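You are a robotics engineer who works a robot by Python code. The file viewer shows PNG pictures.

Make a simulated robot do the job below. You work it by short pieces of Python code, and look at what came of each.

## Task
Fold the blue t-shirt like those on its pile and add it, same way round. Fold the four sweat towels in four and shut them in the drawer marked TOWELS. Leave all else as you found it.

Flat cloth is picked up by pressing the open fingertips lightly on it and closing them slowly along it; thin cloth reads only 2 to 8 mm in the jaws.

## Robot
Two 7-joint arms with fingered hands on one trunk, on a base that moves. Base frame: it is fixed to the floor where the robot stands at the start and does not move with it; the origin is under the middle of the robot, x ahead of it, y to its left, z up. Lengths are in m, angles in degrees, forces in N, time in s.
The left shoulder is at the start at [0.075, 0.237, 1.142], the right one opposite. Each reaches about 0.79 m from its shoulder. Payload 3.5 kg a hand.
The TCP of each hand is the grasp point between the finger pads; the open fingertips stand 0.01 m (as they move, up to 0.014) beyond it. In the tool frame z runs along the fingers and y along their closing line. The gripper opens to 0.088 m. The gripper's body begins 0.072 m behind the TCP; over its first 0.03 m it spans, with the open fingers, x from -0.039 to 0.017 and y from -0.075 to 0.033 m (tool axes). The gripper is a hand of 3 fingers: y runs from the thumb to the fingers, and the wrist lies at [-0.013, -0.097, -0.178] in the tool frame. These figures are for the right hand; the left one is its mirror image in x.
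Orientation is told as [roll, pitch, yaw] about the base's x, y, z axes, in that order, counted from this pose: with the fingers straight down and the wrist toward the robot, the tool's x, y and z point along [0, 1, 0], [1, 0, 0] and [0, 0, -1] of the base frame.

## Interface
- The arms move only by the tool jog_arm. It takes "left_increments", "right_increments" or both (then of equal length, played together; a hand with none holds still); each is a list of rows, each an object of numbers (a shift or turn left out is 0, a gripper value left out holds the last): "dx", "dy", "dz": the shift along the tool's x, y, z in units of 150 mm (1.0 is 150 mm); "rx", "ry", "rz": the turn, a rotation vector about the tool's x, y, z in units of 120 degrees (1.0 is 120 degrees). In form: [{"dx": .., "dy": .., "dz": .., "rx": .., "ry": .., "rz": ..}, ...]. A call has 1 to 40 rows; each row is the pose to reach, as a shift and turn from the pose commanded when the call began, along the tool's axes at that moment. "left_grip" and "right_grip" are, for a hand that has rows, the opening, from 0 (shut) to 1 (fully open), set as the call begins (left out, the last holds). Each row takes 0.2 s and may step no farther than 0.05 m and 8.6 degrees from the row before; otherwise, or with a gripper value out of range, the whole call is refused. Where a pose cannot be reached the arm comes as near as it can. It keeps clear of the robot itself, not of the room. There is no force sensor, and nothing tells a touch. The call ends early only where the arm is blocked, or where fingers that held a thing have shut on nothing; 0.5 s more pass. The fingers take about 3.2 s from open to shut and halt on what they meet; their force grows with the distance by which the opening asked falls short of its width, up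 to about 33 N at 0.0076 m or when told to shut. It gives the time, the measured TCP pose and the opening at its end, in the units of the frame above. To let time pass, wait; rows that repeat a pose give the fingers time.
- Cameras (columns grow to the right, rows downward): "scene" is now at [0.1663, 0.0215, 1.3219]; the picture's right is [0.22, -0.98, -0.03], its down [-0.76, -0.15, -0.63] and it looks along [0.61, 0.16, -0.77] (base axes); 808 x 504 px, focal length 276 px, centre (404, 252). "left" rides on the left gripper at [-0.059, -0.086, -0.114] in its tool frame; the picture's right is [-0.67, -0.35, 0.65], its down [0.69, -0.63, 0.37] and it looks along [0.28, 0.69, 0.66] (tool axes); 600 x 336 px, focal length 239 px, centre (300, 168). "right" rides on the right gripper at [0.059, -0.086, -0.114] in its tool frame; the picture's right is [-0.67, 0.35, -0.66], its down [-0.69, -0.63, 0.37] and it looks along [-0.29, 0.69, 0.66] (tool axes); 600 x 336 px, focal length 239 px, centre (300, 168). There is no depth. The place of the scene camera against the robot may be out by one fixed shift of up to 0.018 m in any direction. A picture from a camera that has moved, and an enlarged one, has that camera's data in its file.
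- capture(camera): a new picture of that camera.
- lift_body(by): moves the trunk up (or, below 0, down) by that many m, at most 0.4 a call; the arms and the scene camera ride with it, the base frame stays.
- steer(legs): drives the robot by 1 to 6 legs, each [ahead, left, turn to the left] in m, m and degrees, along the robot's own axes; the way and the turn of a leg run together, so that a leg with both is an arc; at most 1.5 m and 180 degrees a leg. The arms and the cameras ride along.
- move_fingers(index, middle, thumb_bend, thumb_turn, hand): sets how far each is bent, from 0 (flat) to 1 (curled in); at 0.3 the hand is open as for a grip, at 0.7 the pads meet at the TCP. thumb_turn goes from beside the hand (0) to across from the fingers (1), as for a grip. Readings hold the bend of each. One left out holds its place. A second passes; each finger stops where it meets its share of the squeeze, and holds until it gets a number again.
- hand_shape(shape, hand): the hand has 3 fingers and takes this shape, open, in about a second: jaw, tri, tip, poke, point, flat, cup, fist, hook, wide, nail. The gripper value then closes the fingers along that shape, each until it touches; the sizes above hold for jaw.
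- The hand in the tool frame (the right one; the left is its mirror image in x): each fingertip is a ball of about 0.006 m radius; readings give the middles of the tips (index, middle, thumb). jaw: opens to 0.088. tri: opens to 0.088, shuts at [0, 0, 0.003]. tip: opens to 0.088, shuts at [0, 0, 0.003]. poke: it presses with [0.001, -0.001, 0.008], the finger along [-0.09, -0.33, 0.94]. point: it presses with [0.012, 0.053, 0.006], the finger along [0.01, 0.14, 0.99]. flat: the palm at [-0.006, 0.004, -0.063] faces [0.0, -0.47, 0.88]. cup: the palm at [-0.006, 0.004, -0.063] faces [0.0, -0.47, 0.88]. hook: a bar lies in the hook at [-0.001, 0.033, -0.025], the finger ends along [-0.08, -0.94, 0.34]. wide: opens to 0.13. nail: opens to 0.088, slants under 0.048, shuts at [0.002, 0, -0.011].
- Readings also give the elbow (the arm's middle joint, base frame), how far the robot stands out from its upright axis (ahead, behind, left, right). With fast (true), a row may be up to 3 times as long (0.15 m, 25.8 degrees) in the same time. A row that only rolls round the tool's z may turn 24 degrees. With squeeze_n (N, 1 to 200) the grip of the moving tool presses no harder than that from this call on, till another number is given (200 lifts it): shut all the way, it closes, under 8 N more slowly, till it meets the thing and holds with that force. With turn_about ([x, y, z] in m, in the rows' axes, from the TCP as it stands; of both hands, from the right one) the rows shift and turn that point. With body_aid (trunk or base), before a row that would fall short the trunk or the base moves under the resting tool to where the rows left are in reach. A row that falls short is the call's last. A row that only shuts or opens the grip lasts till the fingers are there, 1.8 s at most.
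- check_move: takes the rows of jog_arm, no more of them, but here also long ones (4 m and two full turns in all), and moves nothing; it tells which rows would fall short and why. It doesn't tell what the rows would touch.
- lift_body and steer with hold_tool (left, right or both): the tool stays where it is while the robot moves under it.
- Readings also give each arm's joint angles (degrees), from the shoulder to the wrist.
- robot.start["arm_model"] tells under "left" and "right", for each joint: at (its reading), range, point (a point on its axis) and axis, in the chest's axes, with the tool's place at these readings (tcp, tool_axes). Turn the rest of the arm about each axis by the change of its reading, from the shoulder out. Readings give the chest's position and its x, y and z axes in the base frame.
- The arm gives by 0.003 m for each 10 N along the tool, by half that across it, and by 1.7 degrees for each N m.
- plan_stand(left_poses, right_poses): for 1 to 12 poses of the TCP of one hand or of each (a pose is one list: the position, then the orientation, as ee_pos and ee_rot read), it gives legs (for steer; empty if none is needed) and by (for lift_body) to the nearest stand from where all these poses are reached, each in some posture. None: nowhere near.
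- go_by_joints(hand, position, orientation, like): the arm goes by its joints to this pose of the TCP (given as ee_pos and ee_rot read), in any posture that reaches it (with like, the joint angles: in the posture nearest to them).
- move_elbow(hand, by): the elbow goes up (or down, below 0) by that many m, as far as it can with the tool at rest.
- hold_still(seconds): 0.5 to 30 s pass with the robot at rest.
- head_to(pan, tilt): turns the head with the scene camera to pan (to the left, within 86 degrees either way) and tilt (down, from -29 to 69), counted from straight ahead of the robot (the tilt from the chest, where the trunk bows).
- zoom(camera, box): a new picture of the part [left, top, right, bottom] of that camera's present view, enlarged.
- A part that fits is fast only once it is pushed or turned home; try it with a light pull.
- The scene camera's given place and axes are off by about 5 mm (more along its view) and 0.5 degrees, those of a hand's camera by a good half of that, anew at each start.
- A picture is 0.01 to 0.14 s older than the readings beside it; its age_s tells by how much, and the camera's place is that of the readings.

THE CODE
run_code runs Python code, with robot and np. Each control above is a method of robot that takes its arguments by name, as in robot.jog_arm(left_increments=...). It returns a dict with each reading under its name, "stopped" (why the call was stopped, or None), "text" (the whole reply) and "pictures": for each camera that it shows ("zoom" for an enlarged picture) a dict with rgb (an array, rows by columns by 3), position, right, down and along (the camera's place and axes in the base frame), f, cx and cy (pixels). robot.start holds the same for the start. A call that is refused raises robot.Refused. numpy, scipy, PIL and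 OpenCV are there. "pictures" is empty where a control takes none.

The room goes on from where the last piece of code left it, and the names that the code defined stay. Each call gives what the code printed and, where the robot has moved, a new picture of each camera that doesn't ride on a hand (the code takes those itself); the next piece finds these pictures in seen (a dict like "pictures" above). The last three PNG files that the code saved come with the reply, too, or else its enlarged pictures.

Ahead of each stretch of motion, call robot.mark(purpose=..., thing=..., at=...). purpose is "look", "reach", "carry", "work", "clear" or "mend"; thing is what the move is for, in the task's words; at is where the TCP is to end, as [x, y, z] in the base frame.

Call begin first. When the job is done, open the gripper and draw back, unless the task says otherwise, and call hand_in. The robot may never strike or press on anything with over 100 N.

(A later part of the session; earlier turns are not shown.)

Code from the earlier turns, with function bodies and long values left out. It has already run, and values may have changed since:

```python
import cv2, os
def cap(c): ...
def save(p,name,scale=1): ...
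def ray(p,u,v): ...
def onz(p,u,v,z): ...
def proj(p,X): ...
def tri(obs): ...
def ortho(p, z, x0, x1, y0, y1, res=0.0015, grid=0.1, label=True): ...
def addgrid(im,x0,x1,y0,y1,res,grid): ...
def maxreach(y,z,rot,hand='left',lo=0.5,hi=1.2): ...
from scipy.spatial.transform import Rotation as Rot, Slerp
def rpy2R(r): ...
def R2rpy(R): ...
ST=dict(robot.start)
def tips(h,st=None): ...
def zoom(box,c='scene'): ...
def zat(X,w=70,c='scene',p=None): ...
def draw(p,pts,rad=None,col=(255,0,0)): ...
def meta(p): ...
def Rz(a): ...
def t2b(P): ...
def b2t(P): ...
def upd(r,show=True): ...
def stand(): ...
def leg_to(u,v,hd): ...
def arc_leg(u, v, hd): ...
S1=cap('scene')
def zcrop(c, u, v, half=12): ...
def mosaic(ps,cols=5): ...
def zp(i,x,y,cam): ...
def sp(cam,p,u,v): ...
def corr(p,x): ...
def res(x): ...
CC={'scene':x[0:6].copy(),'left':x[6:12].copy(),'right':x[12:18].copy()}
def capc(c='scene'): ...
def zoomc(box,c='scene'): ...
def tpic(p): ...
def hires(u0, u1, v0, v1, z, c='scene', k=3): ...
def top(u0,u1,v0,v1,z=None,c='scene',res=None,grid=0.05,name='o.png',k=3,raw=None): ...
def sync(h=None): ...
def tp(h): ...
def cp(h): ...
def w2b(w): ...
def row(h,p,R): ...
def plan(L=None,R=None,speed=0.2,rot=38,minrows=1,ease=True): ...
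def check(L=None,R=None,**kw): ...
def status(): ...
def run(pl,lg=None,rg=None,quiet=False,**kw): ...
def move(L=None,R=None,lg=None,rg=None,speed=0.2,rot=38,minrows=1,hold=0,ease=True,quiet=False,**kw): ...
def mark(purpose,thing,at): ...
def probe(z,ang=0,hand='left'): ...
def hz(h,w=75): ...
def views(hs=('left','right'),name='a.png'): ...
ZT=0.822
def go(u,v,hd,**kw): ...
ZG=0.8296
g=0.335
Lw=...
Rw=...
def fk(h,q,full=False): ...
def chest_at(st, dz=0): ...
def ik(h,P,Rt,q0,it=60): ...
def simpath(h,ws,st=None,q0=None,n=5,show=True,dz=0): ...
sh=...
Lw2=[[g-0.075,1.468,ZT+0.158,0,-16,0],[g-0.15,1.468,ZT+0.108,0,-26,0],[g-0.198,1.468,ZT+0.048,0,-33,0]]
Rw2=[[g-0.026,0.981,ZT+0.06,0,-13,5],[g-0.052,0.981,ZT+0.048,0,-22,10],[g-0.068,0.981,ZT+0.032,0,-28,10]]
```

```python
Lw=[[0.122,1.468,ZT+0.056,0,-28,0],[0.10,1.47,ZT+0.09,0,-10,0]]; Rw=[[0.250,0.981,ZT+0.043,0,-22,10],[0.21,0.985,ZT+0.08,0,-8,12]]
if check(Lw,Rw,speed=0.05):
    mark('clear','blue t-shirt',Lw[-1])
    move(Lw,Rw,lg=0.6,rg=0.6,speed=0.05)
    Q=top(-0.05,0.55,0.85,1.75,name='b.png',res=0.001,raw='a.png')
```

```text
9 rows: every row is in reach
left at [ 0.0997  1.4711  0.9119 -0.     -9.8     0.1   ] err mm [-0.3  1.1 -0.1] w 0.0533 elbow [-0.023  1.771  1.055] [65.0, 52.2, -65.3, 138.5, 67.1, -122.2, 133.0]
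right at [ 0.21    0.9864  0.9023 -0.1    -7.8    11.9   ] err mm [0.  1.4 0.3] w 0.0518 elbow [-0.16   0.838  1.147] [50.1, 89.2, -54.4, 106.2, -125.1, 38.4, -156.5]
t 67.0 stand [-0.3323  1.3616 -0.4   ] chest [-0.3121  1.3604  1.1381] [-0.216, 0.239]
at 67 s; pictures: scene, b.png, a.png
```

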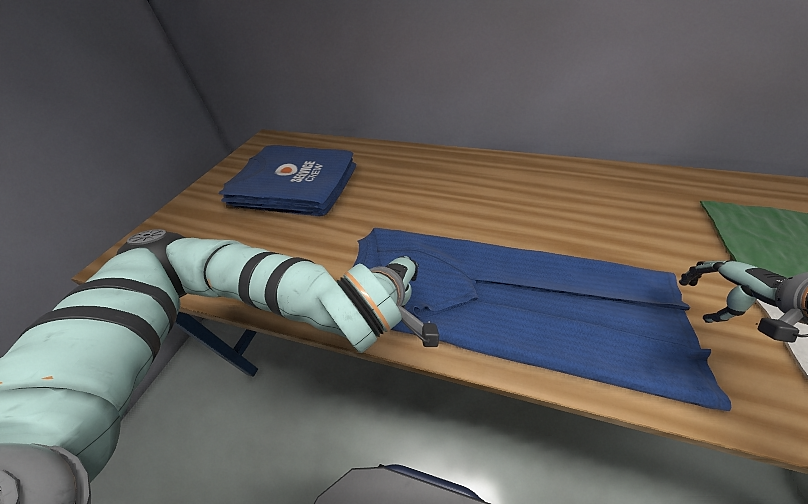

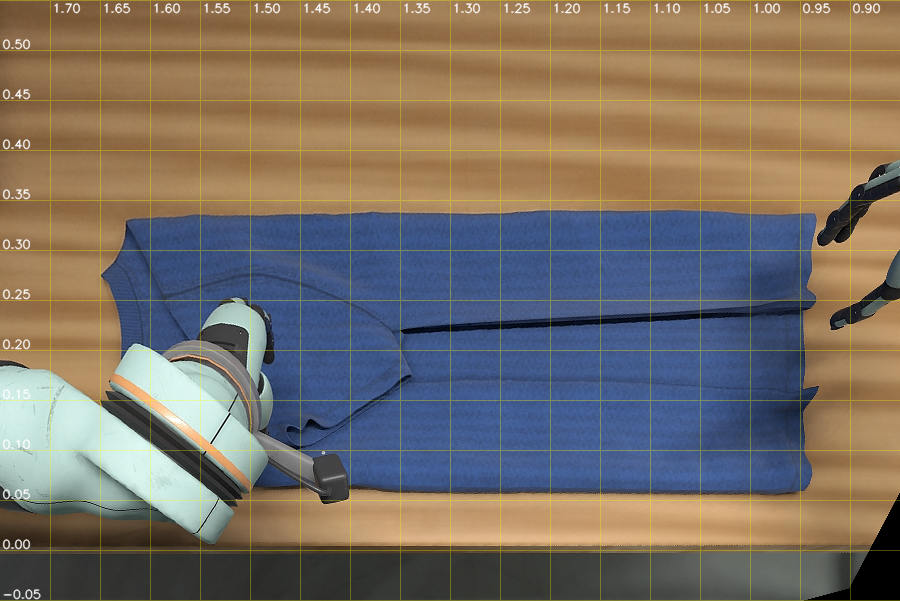

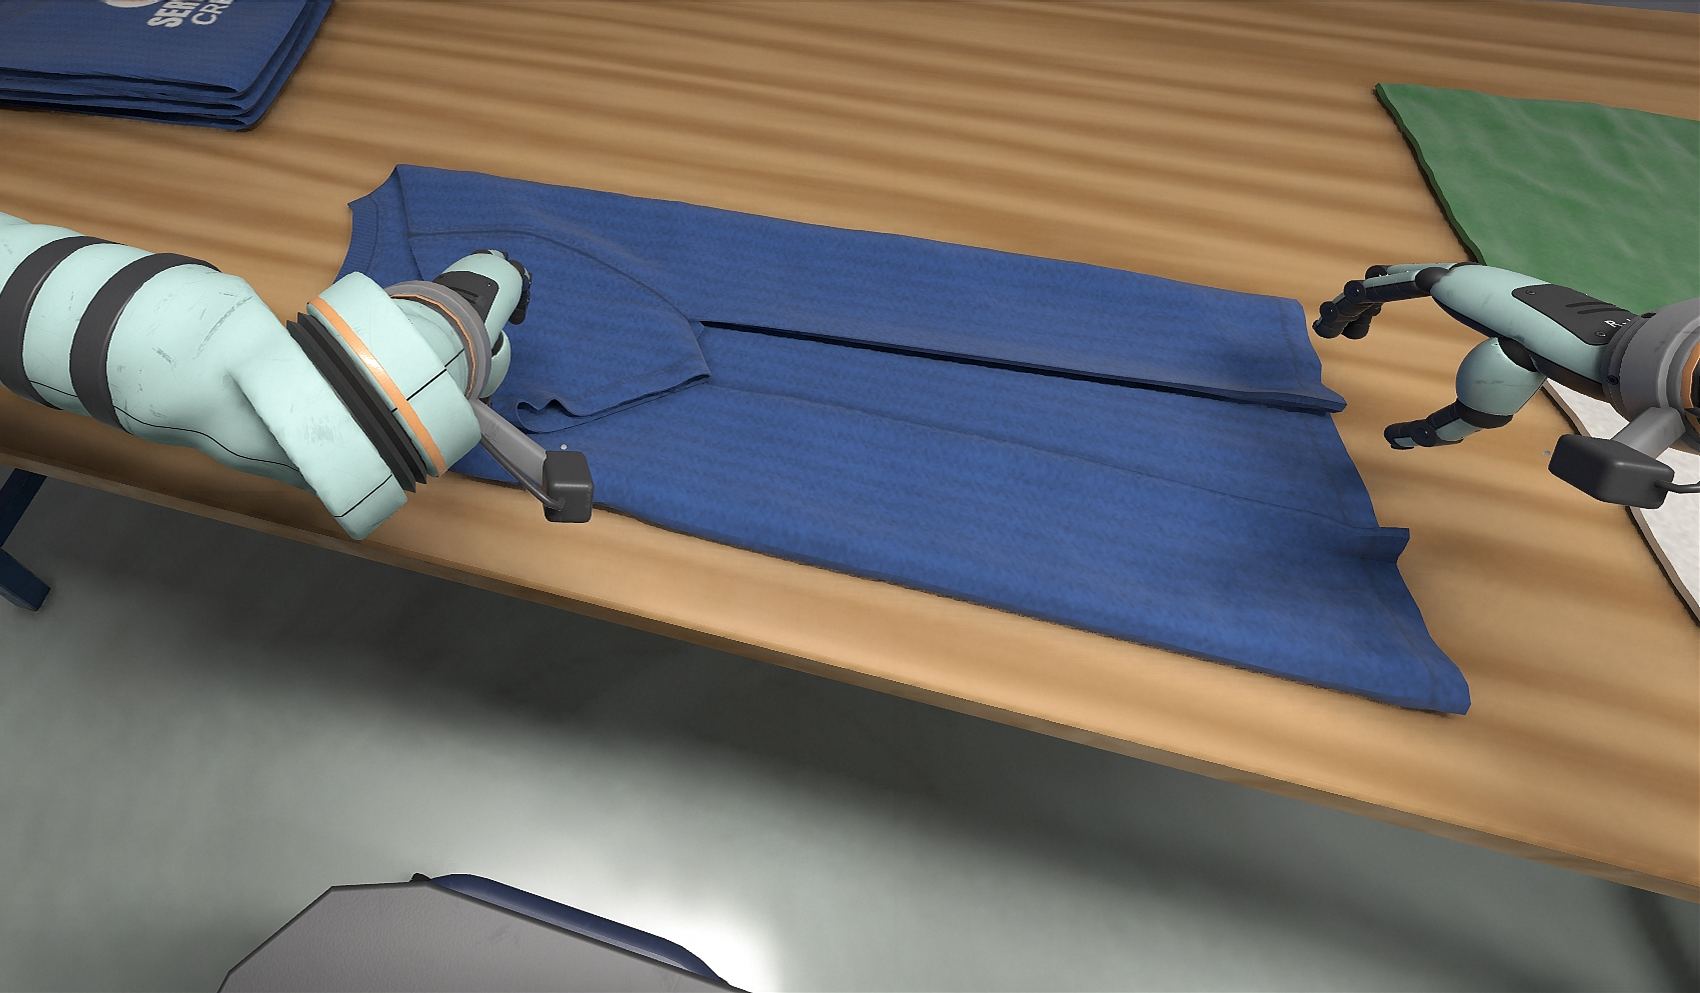

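```python
ZP2=zoomc([210,135,365,232]); save(ZP2,'a.png',1.6)
top(0.25,0.7,1.7,2.2,z=0.872,name='b.png',k=5,res=0.0006)
def tilt(yaw,pitch): return [0,pitch,yaw]
print('--- hem grasp')
for st in ([-0.25,1.33,-45],[-0.23,1.38,-55]):
    print(st)
    ql,_=simpath('left',[[0.28,1.15,0.93,0,0,-60],[0.30,0.96,0.83,0,0,-90],[0.30,1.10,1.03,0,-10,-90]],st=st)
    qr,_=simpath('right',[[0.09,0.96,0.90,0,0,-60],[0.09,0.96,0.83,0,0,-90],[0.09,1.10,1.03,0,-10,-90]],st=st)
```

```text
--- hem grasp
[-0.25, 1.33, -45]
l [  0.28   1.15   0.93   0.     0.   -60.  ] [ 61.  79. -54. 120.  78. -69.  67.] err 0.000 elbow [0.26 1.53 1.13]
l [  0.3    0.96   0.83   0.     0.   -90.  ] [ 70.  38. -58.  62.  94. -56.   1.] err 0.000 elbow [0.23 1.33 1.04]
l [  0.3    1.1    1.03   0.   -10.   -90.  ] [ 66.  77. -45. 104. 111. -61.  12.] err 0.000 elbow [0.27 1.51 1.14]
r [  0.09   0.96   0.9    0.     0.   -60.  ] [  99.   35.  -91.  105. -157.  102.  -98.] err 0.000 elbow [-0.18  0.86  1.17]
r [  0.09   0.96   0.83   0.     0.   -90.  ] [  93.   22.  -95.   88. -159.  115.  -82.] err 0.000 elbow [-0.14  0.9   1.12]
r [  0.09   1.1    1.03   0.   -10.   -90.  ] [ 127.   10.  -89.   91. -146.  142.  -89.] err 0.000 elbow [-0.1   1.01  1.27]
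[-0.23, 1.38, -55]
l [  0.28   1.15   0.93   0.     0.   -60.  ] [ 56.  86. -53. 125.  75. -70.  78.] err 0.000 elbow [0.3  1.52 1.15]
l [  0.3    0.96   0.83   0.     0.   -90.  ] [ 66.  47. -58.  68.  90. -54.  10.] err 0.000 elbow [0.27 1.34 1.05]
l [  0.3    1.1    1.03   0.   -10.   -90.  ] [ 62.  87. -44. 110. 107. -55.  20.] err 0.000 elbow [0.3  1.51 1.17]
r [  0.09   0.96   0.9    0.     0.   -60.  ] [  95.   29.  -86.   96. -158.   96. -111.] err 0.000 elbow [-0.22  0.92  1.14]
r [  0.09   0.96   0.83   0.     0.   -90.  ] [  92.   16.  -91.   78. -161.  109.  -92.] err 0.000 elbow [-0.18  0.96  1.1 ]
r [  0.09   1.1    1.03   0.   -10.   -90.  ] [ 125.    9.  -87.   90. -151.  138.  -95.] err 0.000 elbow [-0.13  1.04  1.26]
at 67 s; pictures: a.png, b.png
```

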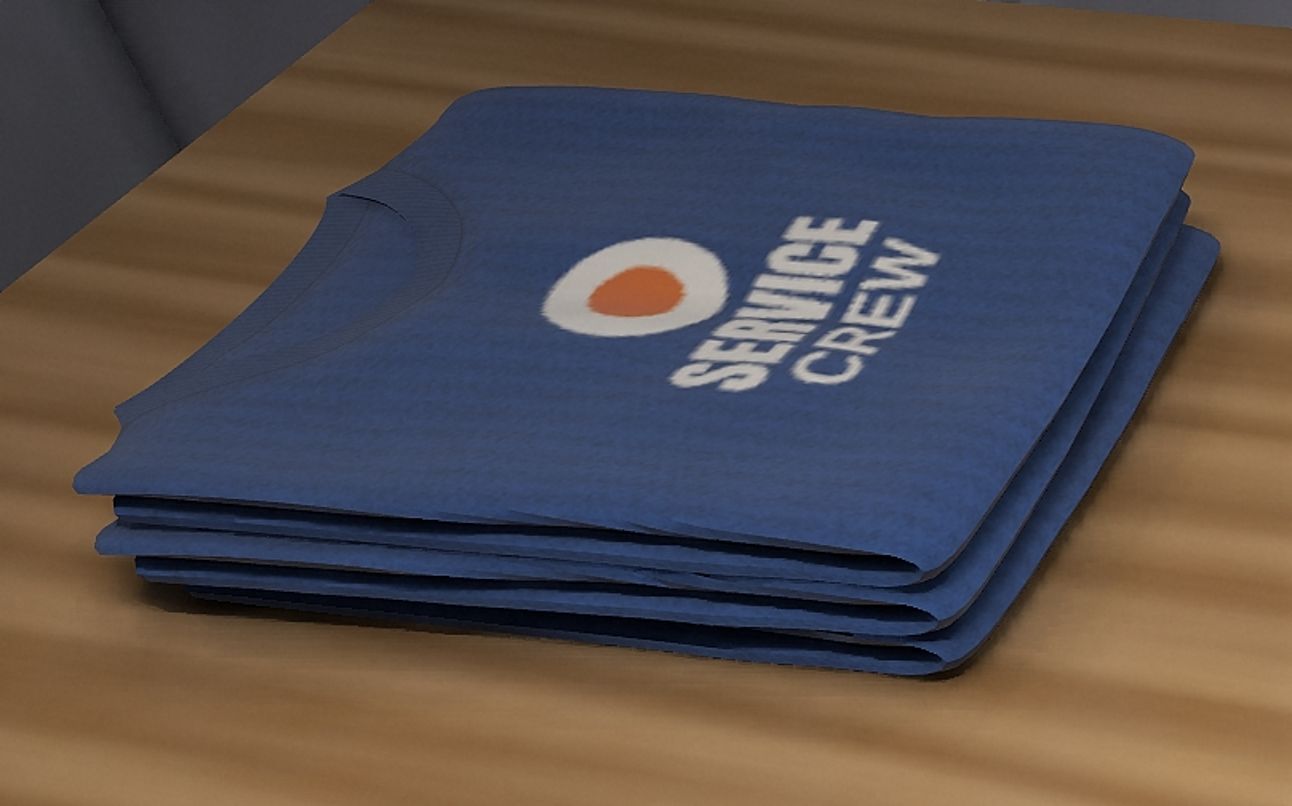

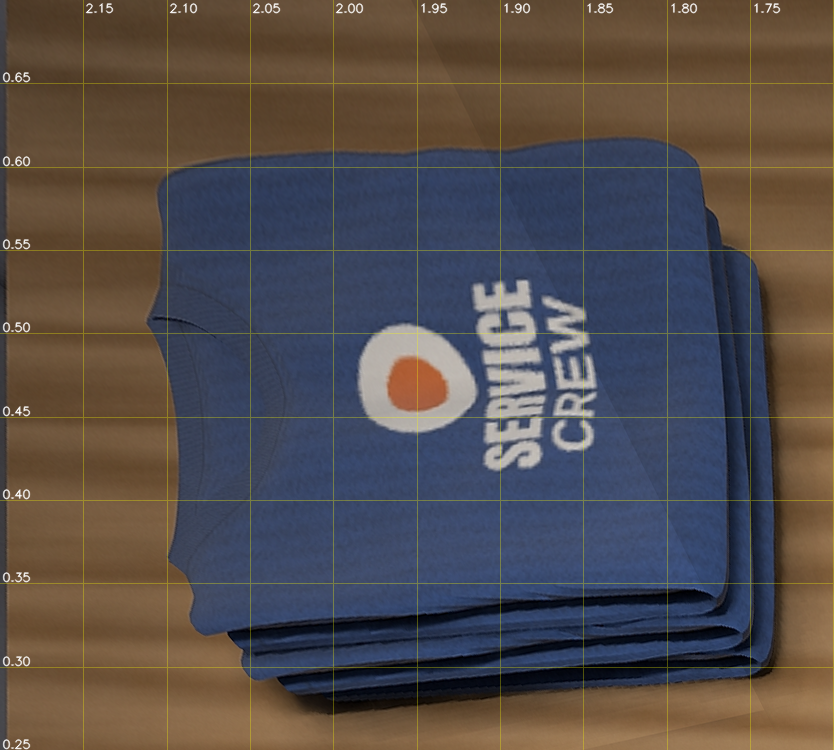

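```python
def sols(h,w,st,N=40,seed=0):
    rs=np.random.RandomState(seed); c,C=chest_at(st); out=[]
    for i in range(N):
        q0=np.r_[65,60,-60,100,rs.uniform(-150,150,3)]
        q,e=ik(h,C.T@(np.array(w[:3])-c),C.T@rpy2R(w[3:6]),q0,100)
        if e<1e-3 and not any(np.abs(q[4:]-o[4:]).max()<50 for o in out): out.append(q)
    return out
for q in sols('right',[0.25,1.12,0.9,0,0,0],stand(),16): print('R',q.round(0))
for q in sols('left',[0.25,1.60,0.9,0,0,0],stand(),16): print('L',q.round(0))
```

```text
R [ 65.  63. -57. 102.  72. -78.  79.]
R [ 124.   54. -144.  101. -133.   27.  -86.]
R [ 42.  21.  -1. 100. 158. 116. 157.]
L [ 64.  64. -56. 102.  72. -78.  79.]
L [ 124.   54. -144.  102. -133.   27.  -85.]
L [ 41.  21.  -1. 101. 157. 116. 157.]
at 67 s; pictures: none, as the robot has not moved
```

```python
QN=[65,63,-57,102,72,-78,79]
def chain(h,steps,q0,show=True):
    q=q0
    for st,ws in steps:
        if show: print(' stand',st)
        q,e=simpath(h,ws,st=st,q0=q,show=show)
    return q
s1=[-0.25,1.36,-45]; s2=[-0.25,1.93,-45]; s3=[-0.2,1.62,45]
for h,u,y in (('left',0.295,-90),('right',0.095,-80)):
    chain(h,[(s1,[[u,0.96,0.9,0,0,y],[u,0.96,0.83,0,0,y],[u,1.02,1.0,0,-5,y]]),
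             (s2,[[u,1.55,1.0,0,-5,y],[u,1.58,0.87,0,-30,y],[u,1.61,0.83,0,0,-110 if h=='left' else -70],[u,1.48,1.2,0,0,-110 if h=='left' else -70]])],QN)
```

```text
stand [-0.25, 1.36, -45]
l [  0.295   0.96    0.9     0.      0.    -90.   ] [ 77.  36. -54.  59.  97. -66.   6.] err 0.000 elbow [0.23 1.33 1.08]
l [  0.295   0.96    0.83    0.      0.    -90.   ] [ 72.  31. -55.  52.  93. -58.  -2.] err 0.000 elbow [0.22 1.33 1.04]
l [  0.295   1.02    1.      0.     -5.    -90.   ] [ 77.  53. -50.  83. 103. -70.  16.] err 0.000 elbow [0.27 1.41 1.11]
 stand [-0.25, 1.93, -45]
l [  0.295   1.55    1.      0.     -5.    -90.   ] [ 81.  46. -51.  72. 102. -71.  14.] err 0.000 elbow [0.25 1.94 1.12]
l [  0.295   1.58    0.87    0.    -30.    -90.   ] [ 49.  47. -41.  83.  90. -29. -17.] err 0.000 elbow [0.23 2.03 0.99]
l [   0.295    1.61     0.83     0.       0.    -110.   ] [ 65.  43. -53.  66. 111. -66. -24.] err 0.000 elbow [0.24 1.97 1.04]
l [   0.295    1.48     1.2      0.       0.    -110.   ] [ 115.   25.  -55.   15.  133. -101.  -15.] err 0.042 elbow [0.15 1.82 1.26]
 stand [-0.25, 1.36, -45]
r [  0.095   0.96    0.9     0.      0.    -80.   ] [  84.   29.  -72.   95.   94. -132.  162.] err 0.000 elbow [-0.18  0.9   1.09]
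r [  0.095   0.96    0.83    0.      0.    -80.   ] [  77.   25.  -75.   90.   81. -124.  157.] err 0.000 elbow [-0.18  0.91  1.04]
r [  0.095   1.02    1.      0.     -5.    -80.   ] [ 121.   27.  -97.  100.  116. -114.  169.] err 0.000 elbow [-0.15  0.96  1.27]
 stand [-0.25, 1.93, -45]
r [  0.095   1.55    1.      0.     -5.    -80.   ] [ 118.   32.  -97.   99.  112. -113.  163.] err 0.000 elbow [-0.16  1.51  1.26]
r [  0.095   1.58    0.87    0.    -30.    -80.   ] [ 141.  -19. -144.   87.  123.  -73.  169.] err 0.025 elbow [-0.07  1.75  1.24]
r [  0.095   1.61    0.83    0.      0.    -70.   ] [ 136.   -4. -141.   95.  103.  -46.  158.] err 0.000 elbow [-0.08  1.68  1.26]
r [  0.095   1.48    1.2     0.      0.    -70.   ] [ 155.   36. -131.   80.  141.  -79.  101.] err 0.000 elbow [-0.23  1.59  1.41]
at 67 s; pictures: none, as the robot has not moved
```

```python
S1t=tpic(corr(meta(S1),CC['scene']))
print('leg foot',onz(S1t,253,326,0),'wall base',onz(S1t,97,412,0),onz(S1t,195,293,0))
Sn=tpic(capc()); print('leg foot',onz(Sn,251,375,0),'wall base',onz(Sn,130,405,0),onz(Sn,185,340,0))
def lean(yaw,pitch,ln):
    # hand yawed and pitched, then leaned so that the fingers point toward +u
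    return Rot.from_euler('y',-ln,degrees=True).as_matrix()@rpy2R([0,pitch,yaw])
def W(u,v,z,yaw,pitch=0,ln=0): return [u,v,z]+list(R2rpy(lean(yaw,pitch,ln)))
s1=[-0.25,1.36,-35]; s2=[-0.25,1.88,-35]; s3=[-0.16,1.88,15]
chain('left',[(s1,[W(0.295,0.96,0.9,-85),W(0.295,0.96,0.83,-85),W(0.295,1.02,1.0,-85,-5)]),
  (s2,[W(0.295,1.54,1.0,-85,-5),W(0.295,1.59,0.87,-85,-28),W(0.30,1.61,0.83,-125),W(0.30,1.50,1.1,-125),W(0.28,1.62,1.2,-115)]),
  (s3,[W(0.38,2.0,1.25,-30),W(0.37,1.80,1.22,15,0,10),W(0.365,1.95,1.08,15,0,10),W(0.36,2.07,0.90,15,0,10)])],QN)
chain('right',[(s1,[W(0.095,0.96,0.9,-55),W(0.095,0.96,0.83,-55),W(0.095,1.02,1.0,-55,-5)]),
  (s2,[W(0.095,1.54,1.0,-50,-5),W(0.095,1.59,0.87,-45,-20),W(0.09,1.61,0.83,-50),W(0.09,1.50,1.1,-45),W(0.10,1.52,1.2,-20)]),
  (s3,[W(0.45,1.80,1.25,55),W(0.58,1.81,1.22,90,0,35),W(0.575,1.96,1.08,90,0,35),W(0.57,2.08,0.90,90,0,35)])],QN)
```

```text
leg foot [0.0573 2.2503 0.    ] wall base [-0.4691  2.6887  0.    ] [0.1605 2.7191 0.    ]
leg foot [0.0505 2.2487 0.    ] wall base [-0.1976  2.7069  0.    ] [0.1168 2.6962 0.    ]
 stand [-0.25, 1.36, -35]
l [  0.295   0.96    0.9     0.      0.    -85.   ] [ 85.  16. -54.  37.  96. -64.  -1.] err 0.000 elbow [0.18 1.32 1.09]
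l [  0.295   0.96    0.83    0.      0.    -85.   ] [ 83.   8. -52.  22.  96. -56. -16.] err 0.000 elbow [0.15 1.29 1.06]
l [  0.295   1.02    1.      0.     -5.    -85.   ] [ 84.  37. -52.  70.  99. -71.  16.] err 0.000 elbow [0.23 1.41 1.11]
 stand [-0.25, 1.88, -35]
l [  0.295   1.54    1.      0.     -5.    -85.   ] [ 84.  37. -52.  70.  99. -71.  16.] err 0.000 elbow [0.23 1.93 1.11]
l [  0.295   1.59    0.87   -0.    -28.    -85.   ] [ 52.  42. -45.  86.  82. -32.  -8.] err 0.000 elbow [0.21 2.03 0.99]
l [   0.3     1.61    0.83    0.      0.   -125.  ] [ 72.  30. -53.  48. 125. -83. -46.] err 0.000 elbow [0.21 1.92 1.04]
l [   0.3    1.5    1.1    0.     0.  -125. ] [ 110.   15.  -58.    9.  145. -105.  -36.] err 0.033 elbow [0.14 1.8  1.21]
l [   0.28    1.62    1.2     0.      0.   -115.  ] [ 111.   46.  -63.   54.  154. -104.   -7.] err 0.000 elbow [0.22 1.94 1.26]
 stand [-0.16, 1.88, 15]
l [  0.38   2.     1.25   0.     0.   -30.  ] [128.  40. -77.  65. 135. -86.  37.] err 0.000 elbow [0.09 2.22 1.33]
l [ 0.37   1.8    1.22  -2.613 -9.656 15.221] [149.   5. -98.  49. 129. -89. 103.] err 0.000 elbow [0.07 2.01 1.35]
l [ 0.365  1.95   1.08  -2.613 -9.656 15.221] [ 141.   28. -112.   96.  100.  -66.  122.] err 0.000 elbow [0.08 2.14 1.36]
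l [ 0.36   2.07   0.9   -2.613 -9.656 15.221] [ 120.   35. -125.  106.   59.  -59.  143.] err 0.000 elbow [0.12 2.22 1.27]
 stand [-0.25, 1.36, -35]
r [  0.095   0.96    0.9     0.      0.    -55.   ] [  74.   49.  -66.  114.   81. -118.  137.] err 0.000 elbow [-0.2   0.85  1.08]
r [  0.095   0.96    0.83    0.      0.    -55.   ] [  67.   45.  -70.  109.   67. -110.  133.] err 0.000 elbow [-0.2   0.86  1.04]
r [  0.095   1.02    1.     -0.     -5.    -55.   ] [  91.   45.  -68.  121.  105. -138.  160.] err 0.000 elbow [-0.15  0.87  1.16]
 stand [-0.25, 1.88, -35]
r [  0.095   1.54    1.      0.     -5.    -50.   ] [  87.   46.  -64.  122.  101. -136.  152.] err 0.000 elbow [-0.16  1.39  1.14]
r [  0.095   1.59    0.87    0.    -20.    -45.   ] [  74.   32.  -84.  122.   67. -141.  164.] err 0.000 elbow [-0.14  1.43  1.04]
r [  0.09   1.61   0.83   0.     0.   -50.  ] [  72.   30.  -78.  114.   77. -128.  156.] err 0.000 elbow [-0.13  1.43  1.03]
r [  0.09   1.5    1.1    0.     0.   -45.  ] [  94.   55.  -53.  115.  115. -132.  132.] err 0.000 elbow [-0.19  1.37  1.19]
r [  0.1    1.52   1.2    0.     0.   -20.  ] [  98.   51.  -38.  104.  123. -132.  101.] err 0.000 elbow [-0.17  1.39  1.21]
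 stand [-0.16, 1.88, 15]
r [ 0.45  1.8   1.25  0.    0.   55.  ] [  93.   51.  -15.   71.  128. -139.   49.] err 0.000 elbow [0.27 1.61 1.2 ]
r [  0.58   1.81   1.22 -35.     0.    90.  ] [  94.   36.    4.   49.   88. -117.  -36.] err 0.000 elbow [0.28 1.67 1.18]
r [  0.575   1.96    1.08  -35.      0.     90.   ] [ 82.  19.  -4.  55.  70. -93. -38.] err 0.000 elbow [0.27 1.74 1.09]
r [  0.57   2.08   0.9  -35.     0.    90.  ] [ 87.   3. -18.  15.  63. -47. -63.] err 0.007 elbow [0.23 1.83 1.09]
at 67 s; pictures: none, as the robot has not moved
```

```python
s1=[-0.245,1.34,-35]
def jpath(h,qa,qb,st):
    c,C=chest_at(st); m=1 if h=='right' else -1
    for a in np.linspace(0,1,9):
        q=np.array(qa)+(np.array(qb)-np.array(qa))*a
        p,R,pts,_=fk(h,q,True); P=C@p+c; Rr=C@R
        print(round(a,2),P.round(2),'cam',(P+Rr@[0.059*m,-0.086,-0.114]).round(2),'wrist',(C@pts[5]+c).round(2))
qb,e=simpath('right',[W(0.095,0.96,0.95,-55)],st=s1,q0=QN)
jpath('right',ST['right_joint angles'],qb,s1)
```

```text
r [  0.095   0.96    0.95    0.      0.    -55.   ] [  83.   50.  -68.  118.   93. -123.  144.] err 0.000 elbow [-0.18  0.83  1.13]
0.0 [-0.01  0.73  0.91] cam [-0.08  0.82  1.01] wrist [-0.13  0.76  1.07]
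0.12 [0.08 0.82 0.97] cam [-0.03  0.84  1.09] wrist [-0.1   0.79  1.07]
0.25 [0.13 0.86 1.07] cam [-0.    0.81  1.14] wrist [-0.07  0.81  1.07]
0.38 [0.15 0.84 1.13] cam [0.01 0.77 1.11] wrist [-0.04  0.84  1.08]
0.5 [0.16 0.8  1.12] cam [0.02 0.8  1.05] wrist [-0.02  0.88  1.08]
0.62 [0.17 0.81 1.07] cam [0.04 0.88 1.02] wrist [-0.    0.91  1.09]
0.75 [0.16 0.85 1.01] cam [0.06 0.97 1.02] wrist [0.01 0.95 1.11]
0.88 [0.13 0.91 0.97] cam [0.08 1.03 1.05] wrist [0.02 0.99 1.12]
1.0 [0.09 0.96 0.95] cam [0.09 1.06 1.06] wrist [0.03 1.03 1.13]
at 67 s; pictures: none, as the robot has not moved
```

```python
def gbj(h,w,like):
    p,R=w2b(w)
    r=upd(robot.go_by_joints(hand=h,position=[float(a) for a in p],orientation=[float(a) for a in R2rpy(R)],like=[float(a) for a in like])); sync(); status(); return r
mark('reach','blue t-shirt',[0.095,0.955,ZT+0.01])
r=go(*s1)
qb,e=simpath('right',[W(0.10,0.955,0.90,-55)],q0=QN)
r=gbj('right',W(0.10,0.955,0.90,-55),qb)
Q=top(-0.05,0.55,0.8,1.7,name='b.png',res=0.001,raw='a.png')
```

```text
left at [  0.1708   1.1825   0.9122  -0.      -9.9    -34.9   ] err mm [0. 0. 0.] w 0.0533 elbow [0.243 1.498 1.055] [65.0, 52.2, -65.4, 138.5, 67.1, -122.3, 133.1]
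right at [ -0.0166   0.7223   0.903   -0.1     -7.9    -23.1   ] err mm [0. 0. 0.] w 0.0518 elbow [-0.406  0.812  1.147] [50.0, 89.2, -54.4, 106.2, -125.2, 38.4, -156.4]
t 69.2 stand [ -0.2473   1.3412 -35.3   ] chest [-0.2299  1.3284  1.1382] [-0.216, 0.239]
r [  0.1     0.955   0.9     0.      0.    -55.   ] [  75.   46.  -67.  114.   82. -120.  140.] err 0.000 elbow [-0.18  0.84  1.08]
left at [  0.1719   1.1826   0.9117  -0.1     -9.8    -34.8   ] err mm [0. 0. 0.] w 0.0533 elbow [0.243 1.498 1.054] [65.0, 52.1, -65.2, 138.6, 67.3, -122.6, 133.2]
right at [  0.1003   0.9546   0.8995   0.1      0.1    -55.    ] err mm [0. 0. 0.] w 0.0518 elbow [-0.184  0.837  1.086] [75.6, 47.2, -68.2, 115.4, 82.7, -120.1, 140.8]
t 74.3 stand [ -0.2473   1.3412 -35.3   ] chest [-0.2283  1.3282  1.1375] [-0.216, 0.239]
at 74 s; pictures: scene, b.png, a.png
```

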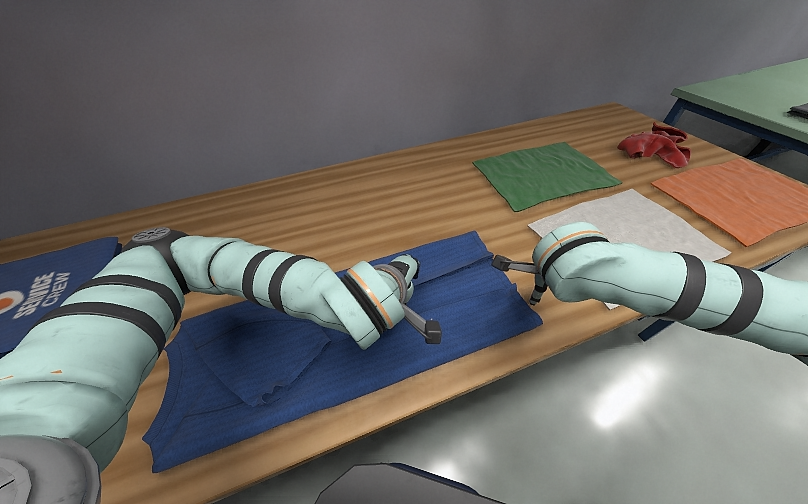

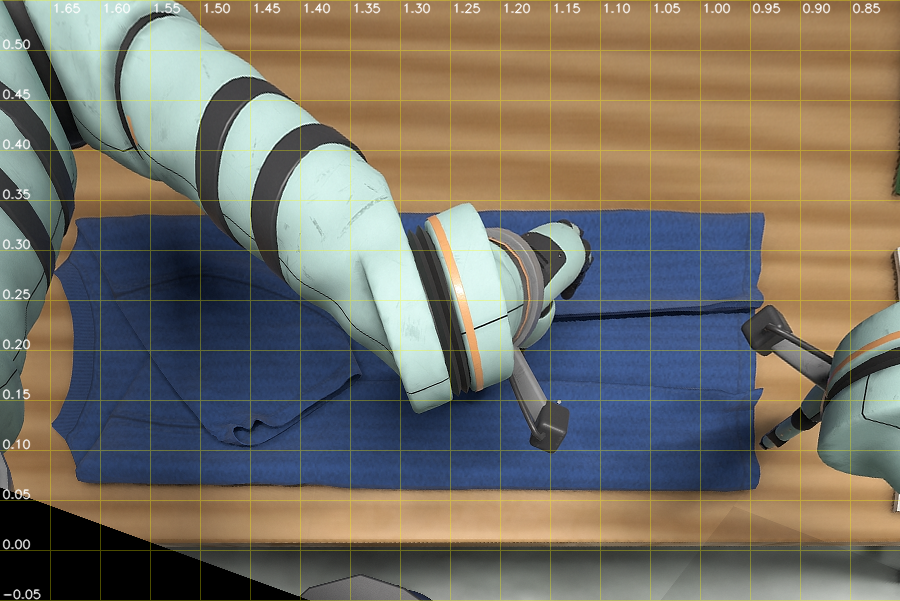

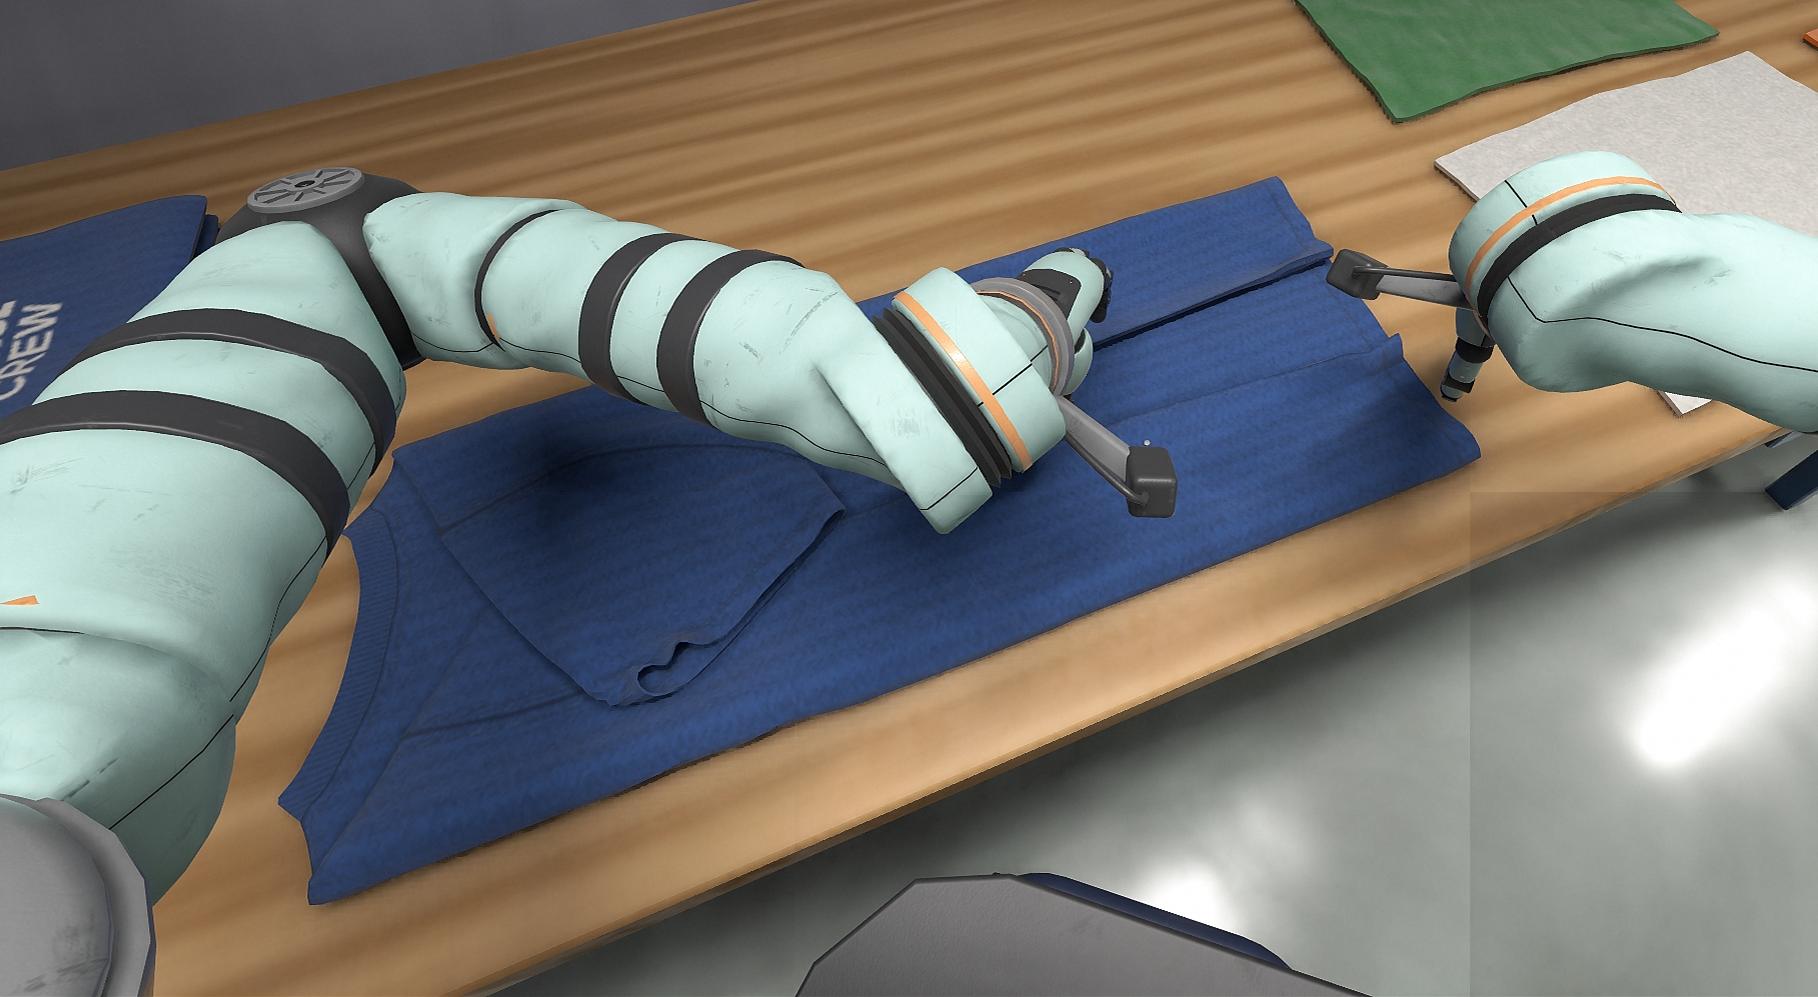

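```python
def rel(ws,st,dz=0):
    s=stand(); out=[]
    for w in ws:
        p=Rz(-st[2])@(np.array(w[:3])-[st[0],st[1],dz]); R=Rz(-st[2])@rpy2R(w[3:6])
        out.append(list(Rz(s[2])@p+[s[0],s[1],0])+list(R2rpy(Rz(s[2])@R)))
    return out
def checkw(L=None,R=None):
    a={h+'_increments':[row(h,*w2b(w)) for w in ws] for h,ws in(('left',L),('right',R)) if ws is not None}
    r=robot.check_move(**a); print(' | '.join(l for l in r['text'].split('\n') if 'fingertips at' not in l)[:1000])
s1=stand(); s2=[-0.247,1.86,-35.3]; s3=[-0.16,1.92,15]
for ry in (-60,-70):
    L=[W(0.293,0.95,0.87,-85),W(0.293,0.95,0.83,-85),W(0.293,1.04,1.02,-85,-5)]+rel([W(0.293,1.60,0.87,-85,-28),W(0.30,1.61,0.88,-120),W(0.30,1.61,0.83,-120),W(0.30,1.56,1.0,-120),W(0.28,1.60,1.2,-110)],s2)
    R=[W(0.113,0.954,0.87,ry),W(0.113,0.954,0.83,ry),W(0.10,1.04,1.02,ry+8,-5)]+rel([W(0.10,1.60,0.87,-48,-20),W(0.09,1.61,0.88,-52),W(0.09,1.61,0.83,-52),W(0.09,1.56,1.0,-45),W(0.085,1.53,1.2,-25)],s2)
    L+=rel([W(0.37,2.04,1.25,-35),W(0.34,1.95,1.25,-5),W(0.37,1.80,1.22,15,0,10),W(0.365,1.95,1.08,15,0,10),W(0.36,2.07,0.90,15,0,10)],s3)
    R+=rel([W(0.43,1.84,1.25,50),W(0.52,1.84,1.25,75,0,20),W(0.58,1.81,1.22,90,0,35),W(0.575,1.96,1.08,90,0,35),W(0.57,2.08,0.90,90,0,35)],s3)
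    checkw(L,R)
```

```text
left hand would fall short: row 11, 12 (row 11: the arm would meet the robot's body; short by 0.059 m and 9.0 degrees; another posture of the arm reaches the last pose; with body_aid the robot looks for a place from which the rows are in reach) | right hand would fall short: row 4, 5 (row 4: joint 7 at its end (1 is at the shoulder); short by 0.074 m and 8.0 degrees; another posture of the arm reaches the last pose; with body_aid the robot looks for a place from which the rows are in reach)
left hand would fall short: row 11, 12 (row 11: the arm would meet the robot's body; short by 0.059 m and 9.0 degrees; another posture of the arm reaches the last pose; with body_aid the robot looks for a place from which the rows are in reach) | right hand would fall short: row 4, 5 (row 4: joint 7 at its end (1 is at the shoulder); short by 0.083 m and 11.0 degrees; another posture of the arm reaches the last pose; with body_aid the robot looks for a place from which the rows are in reach)
at 74 s; pictures: scene
```

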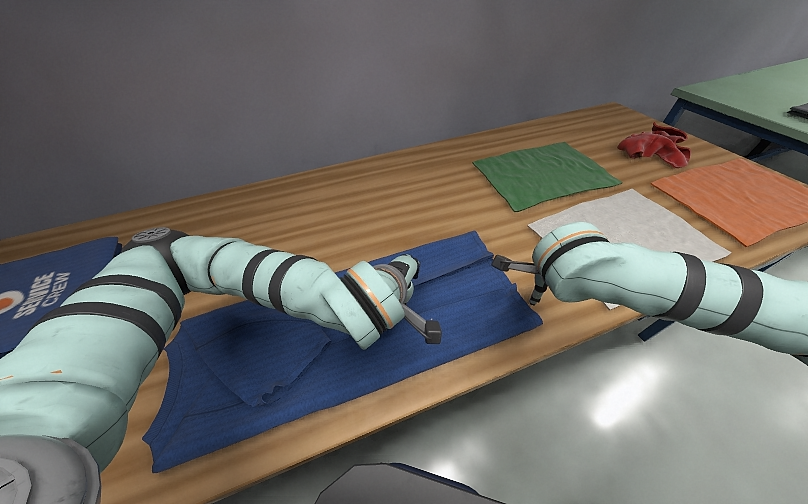

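```python
ry=-65
L0_=[W(0.293,0.95,0.87,-85),W(0.293,0.95,0.83,-85),W(0.293,1.04,1.02,-85,-5)]
R0_=[W(0.113,0.954,0.87,ry),W(0.113,0.954,0.83,ry),W(0.10,1.04,1.02,ry+8,-5)]
for s2 in ([-0.247,1.93,-35.3],[-0.247,1.97,-40],[-0.24,1.99,-48]):
    print(s2)
    L1_=L0_+rel([W(0.293,1.60,0.87,-85,-28),W(0.30,1.61,0.88,-120),W(0.30,1.61,0.83,-120),W(0.30,1.60,1.0,-120),W(0.28,1.66,1.2,-110)],s2)
    R1_=R0_+rel([W(0.10,1.60,0.87,-52,-25),W(0.09,1.61,0.88,-55),W(0.09,1.61,0.83,-55),W(0.09,1.60,1.0,-48),W(0.085,1.59,1.2,-25)],s2)
    checkw(L1_,R1_)
for s3,dz in (([-0.16,1.84,15],0),([-0.16,1.84,10],0),([-0.16,1.84,10],0.08),([-0.16,1.88,10],0.08),([-0.16,1.86,5],0.0)):
    print(s3,dz)
    L=L1_+rel([W(0.37,s3[1]+0.12,1.25,-35),W(0.34,s3[1]+0.03,1.25,-5),W(0.37,1.80,1.22,10,0,10),W(0.365,1.95,1.08,10,0,10),W(0.36,2.07,0.90,10,0,10)],s3,dz)
    R=R1_+rel([W(0.43,s3[1]-0.08,1.25,50),W(0.52,s3[1]-0.06,1.25,75,0,20),W(0.58,1.81,1.22,85,0,35),W(0.575,1.96,1.08,85,0,35),W(0.57,2.08,0.90,85,0,35)],s3,dz)
    checkw(L,R)
```

```text
[-0.247, 1.93, -35.3]
right hand would fall short: row 4, 5 (row 4: joint 7 at its end (1 is at the shoulder); short by 0.082 m and 11.0 degrees; another posture of the arm reaches the last pose; with body_aid the robot looks for a place from which the rows are in reach)
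[-0.247, 1.97, -40]
every row is in reach
[-0.24, 1.99, -48]
every row is in reach
[-0.16, 1.84, 15] 0
right hand would fall short: row 13 (row 13: the arm is stretched; short by 0.044 m and 0.0 degrees; the last pose is in reach with the trunk moved by -0.15 m; with body_aid the robot looks for a place from which the rows are in reach)
[-0.16, 1.84, 10] 0
right hand would fall short: row 13 (row 13: the arm is stretched; short by 0.108 m and 0.0 degrees; the last pose is in reach with the trunk moved by -0.1 m; with body_aid the robot looks for a place from which the rows are in reach)
[-0.16, 1.84, 10] 0.08
right hand would fall short: row 13 (row 13: the arm is stretched; short by 0.129 m and 0.0 degrees; the last pose is in reach with the trunk moved by -0.2 m; with body_aid the robot looks for a place from which the rows are in reach)
[-0.16, 1.88, 10] 0.08
right hand would fall short: row 13 (row 13: the arm is stretched; short by 0.081 m and 0.0 degrees; the last pose is in reach with the trunk moved by -0.15 m; with body_aid the robot looks for a place from which the rows are in reach)
[-0.16, 1.86, 5] 0.0
right hand would fall short: row 13 (row 13: the arm is stretched; short by 0.163 m and 0.0 degrees; the last pose is in reach with the trunk moved by -0.15 m; with body_aid the robot looks for a place from which the rows are in reach)
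at 74 s; pictures: scene
```

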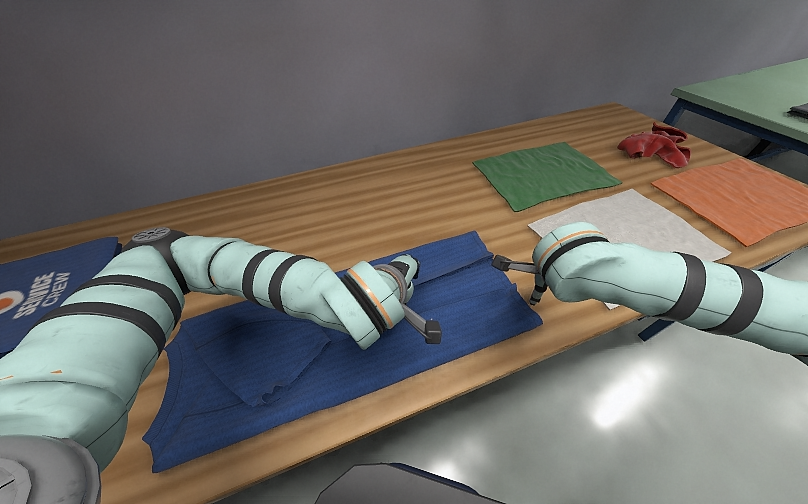

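```python
ry=-62
gL=W(0.292,0.951,ZT+0.034,-85); gR=W(0.113,0.954,ZT+0.034,ry)
Lw=[W(0.27,1.0,0.90,-72),gL]; Rw=[W(0.108,0.954,0.885,-60),gR]
check(Lw+[W(0.29,0.98,ZG,-85),W(0.29,1.115,ZT+0.19,-85,-3)],Rw+[W(0.10,0.98,ZG,ry),W(0.10,1.115,ZT+0.19,-45,0)])
mark('reach','blue t-shirt',gL)
move(Lw,Rw,lg=0.68,rg=0.68)
def handtop(name='c.png',hs=('left','right'),z=None,half=0.12):
    rows=[]
    for h in hs:
        p=tpic(capc(h)); c=tp(h); rows.append(ortho(p,ZT+0.005 if z is None else z,c[0]-half,c[0]+half,c[1]-half*7/6,c[1]+half*7/6,half/300,0.05))
    save(np.hstack([cv2.resize(a,(700,600)) for a in rows]),name)
handtop(); views()
print(b2t(tips('left')),b2t(tips('right')))
```

```text
16 rows: every row is in reach
left at [  0.2924   0.9502   0.8563  -0.1      0.3    -85.    ] err mm [ 0.4 -0.8  0.3] w 0.0589 elbow [0.189 1.316 1.06 ] [79.9, 18.7, -56.2, 45.2, 91.4, -60.6, 2.1]
right at [  0.1123   0.9537   0.8569  -0.3     -0.1    -61.9   ] err mm [-0.7 -0.3  0.9] w 0.0583 elbow [-0.167  0.854  1.063] [73.7, 41.6, -71.9, 108.0, 79.1, -120.9, 147.1]
t 76.6 stand [ -0.2473   1.3412 -35.3   ] chest [-0.228   1.3273  1.1375] [-0.216, 0.239]
[[0.2905 0.9148 0.853 ]
 [0.3051 0.915  0.8534]
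 [0.2892 0.986  0.8538]] [[0.134  0.9245 0.8538]
 [0.1217 0.918  0.8533]
 [0.095  0.9855 0.855 ]]
at 77 s; pictures: scene, c.png, a.png
```

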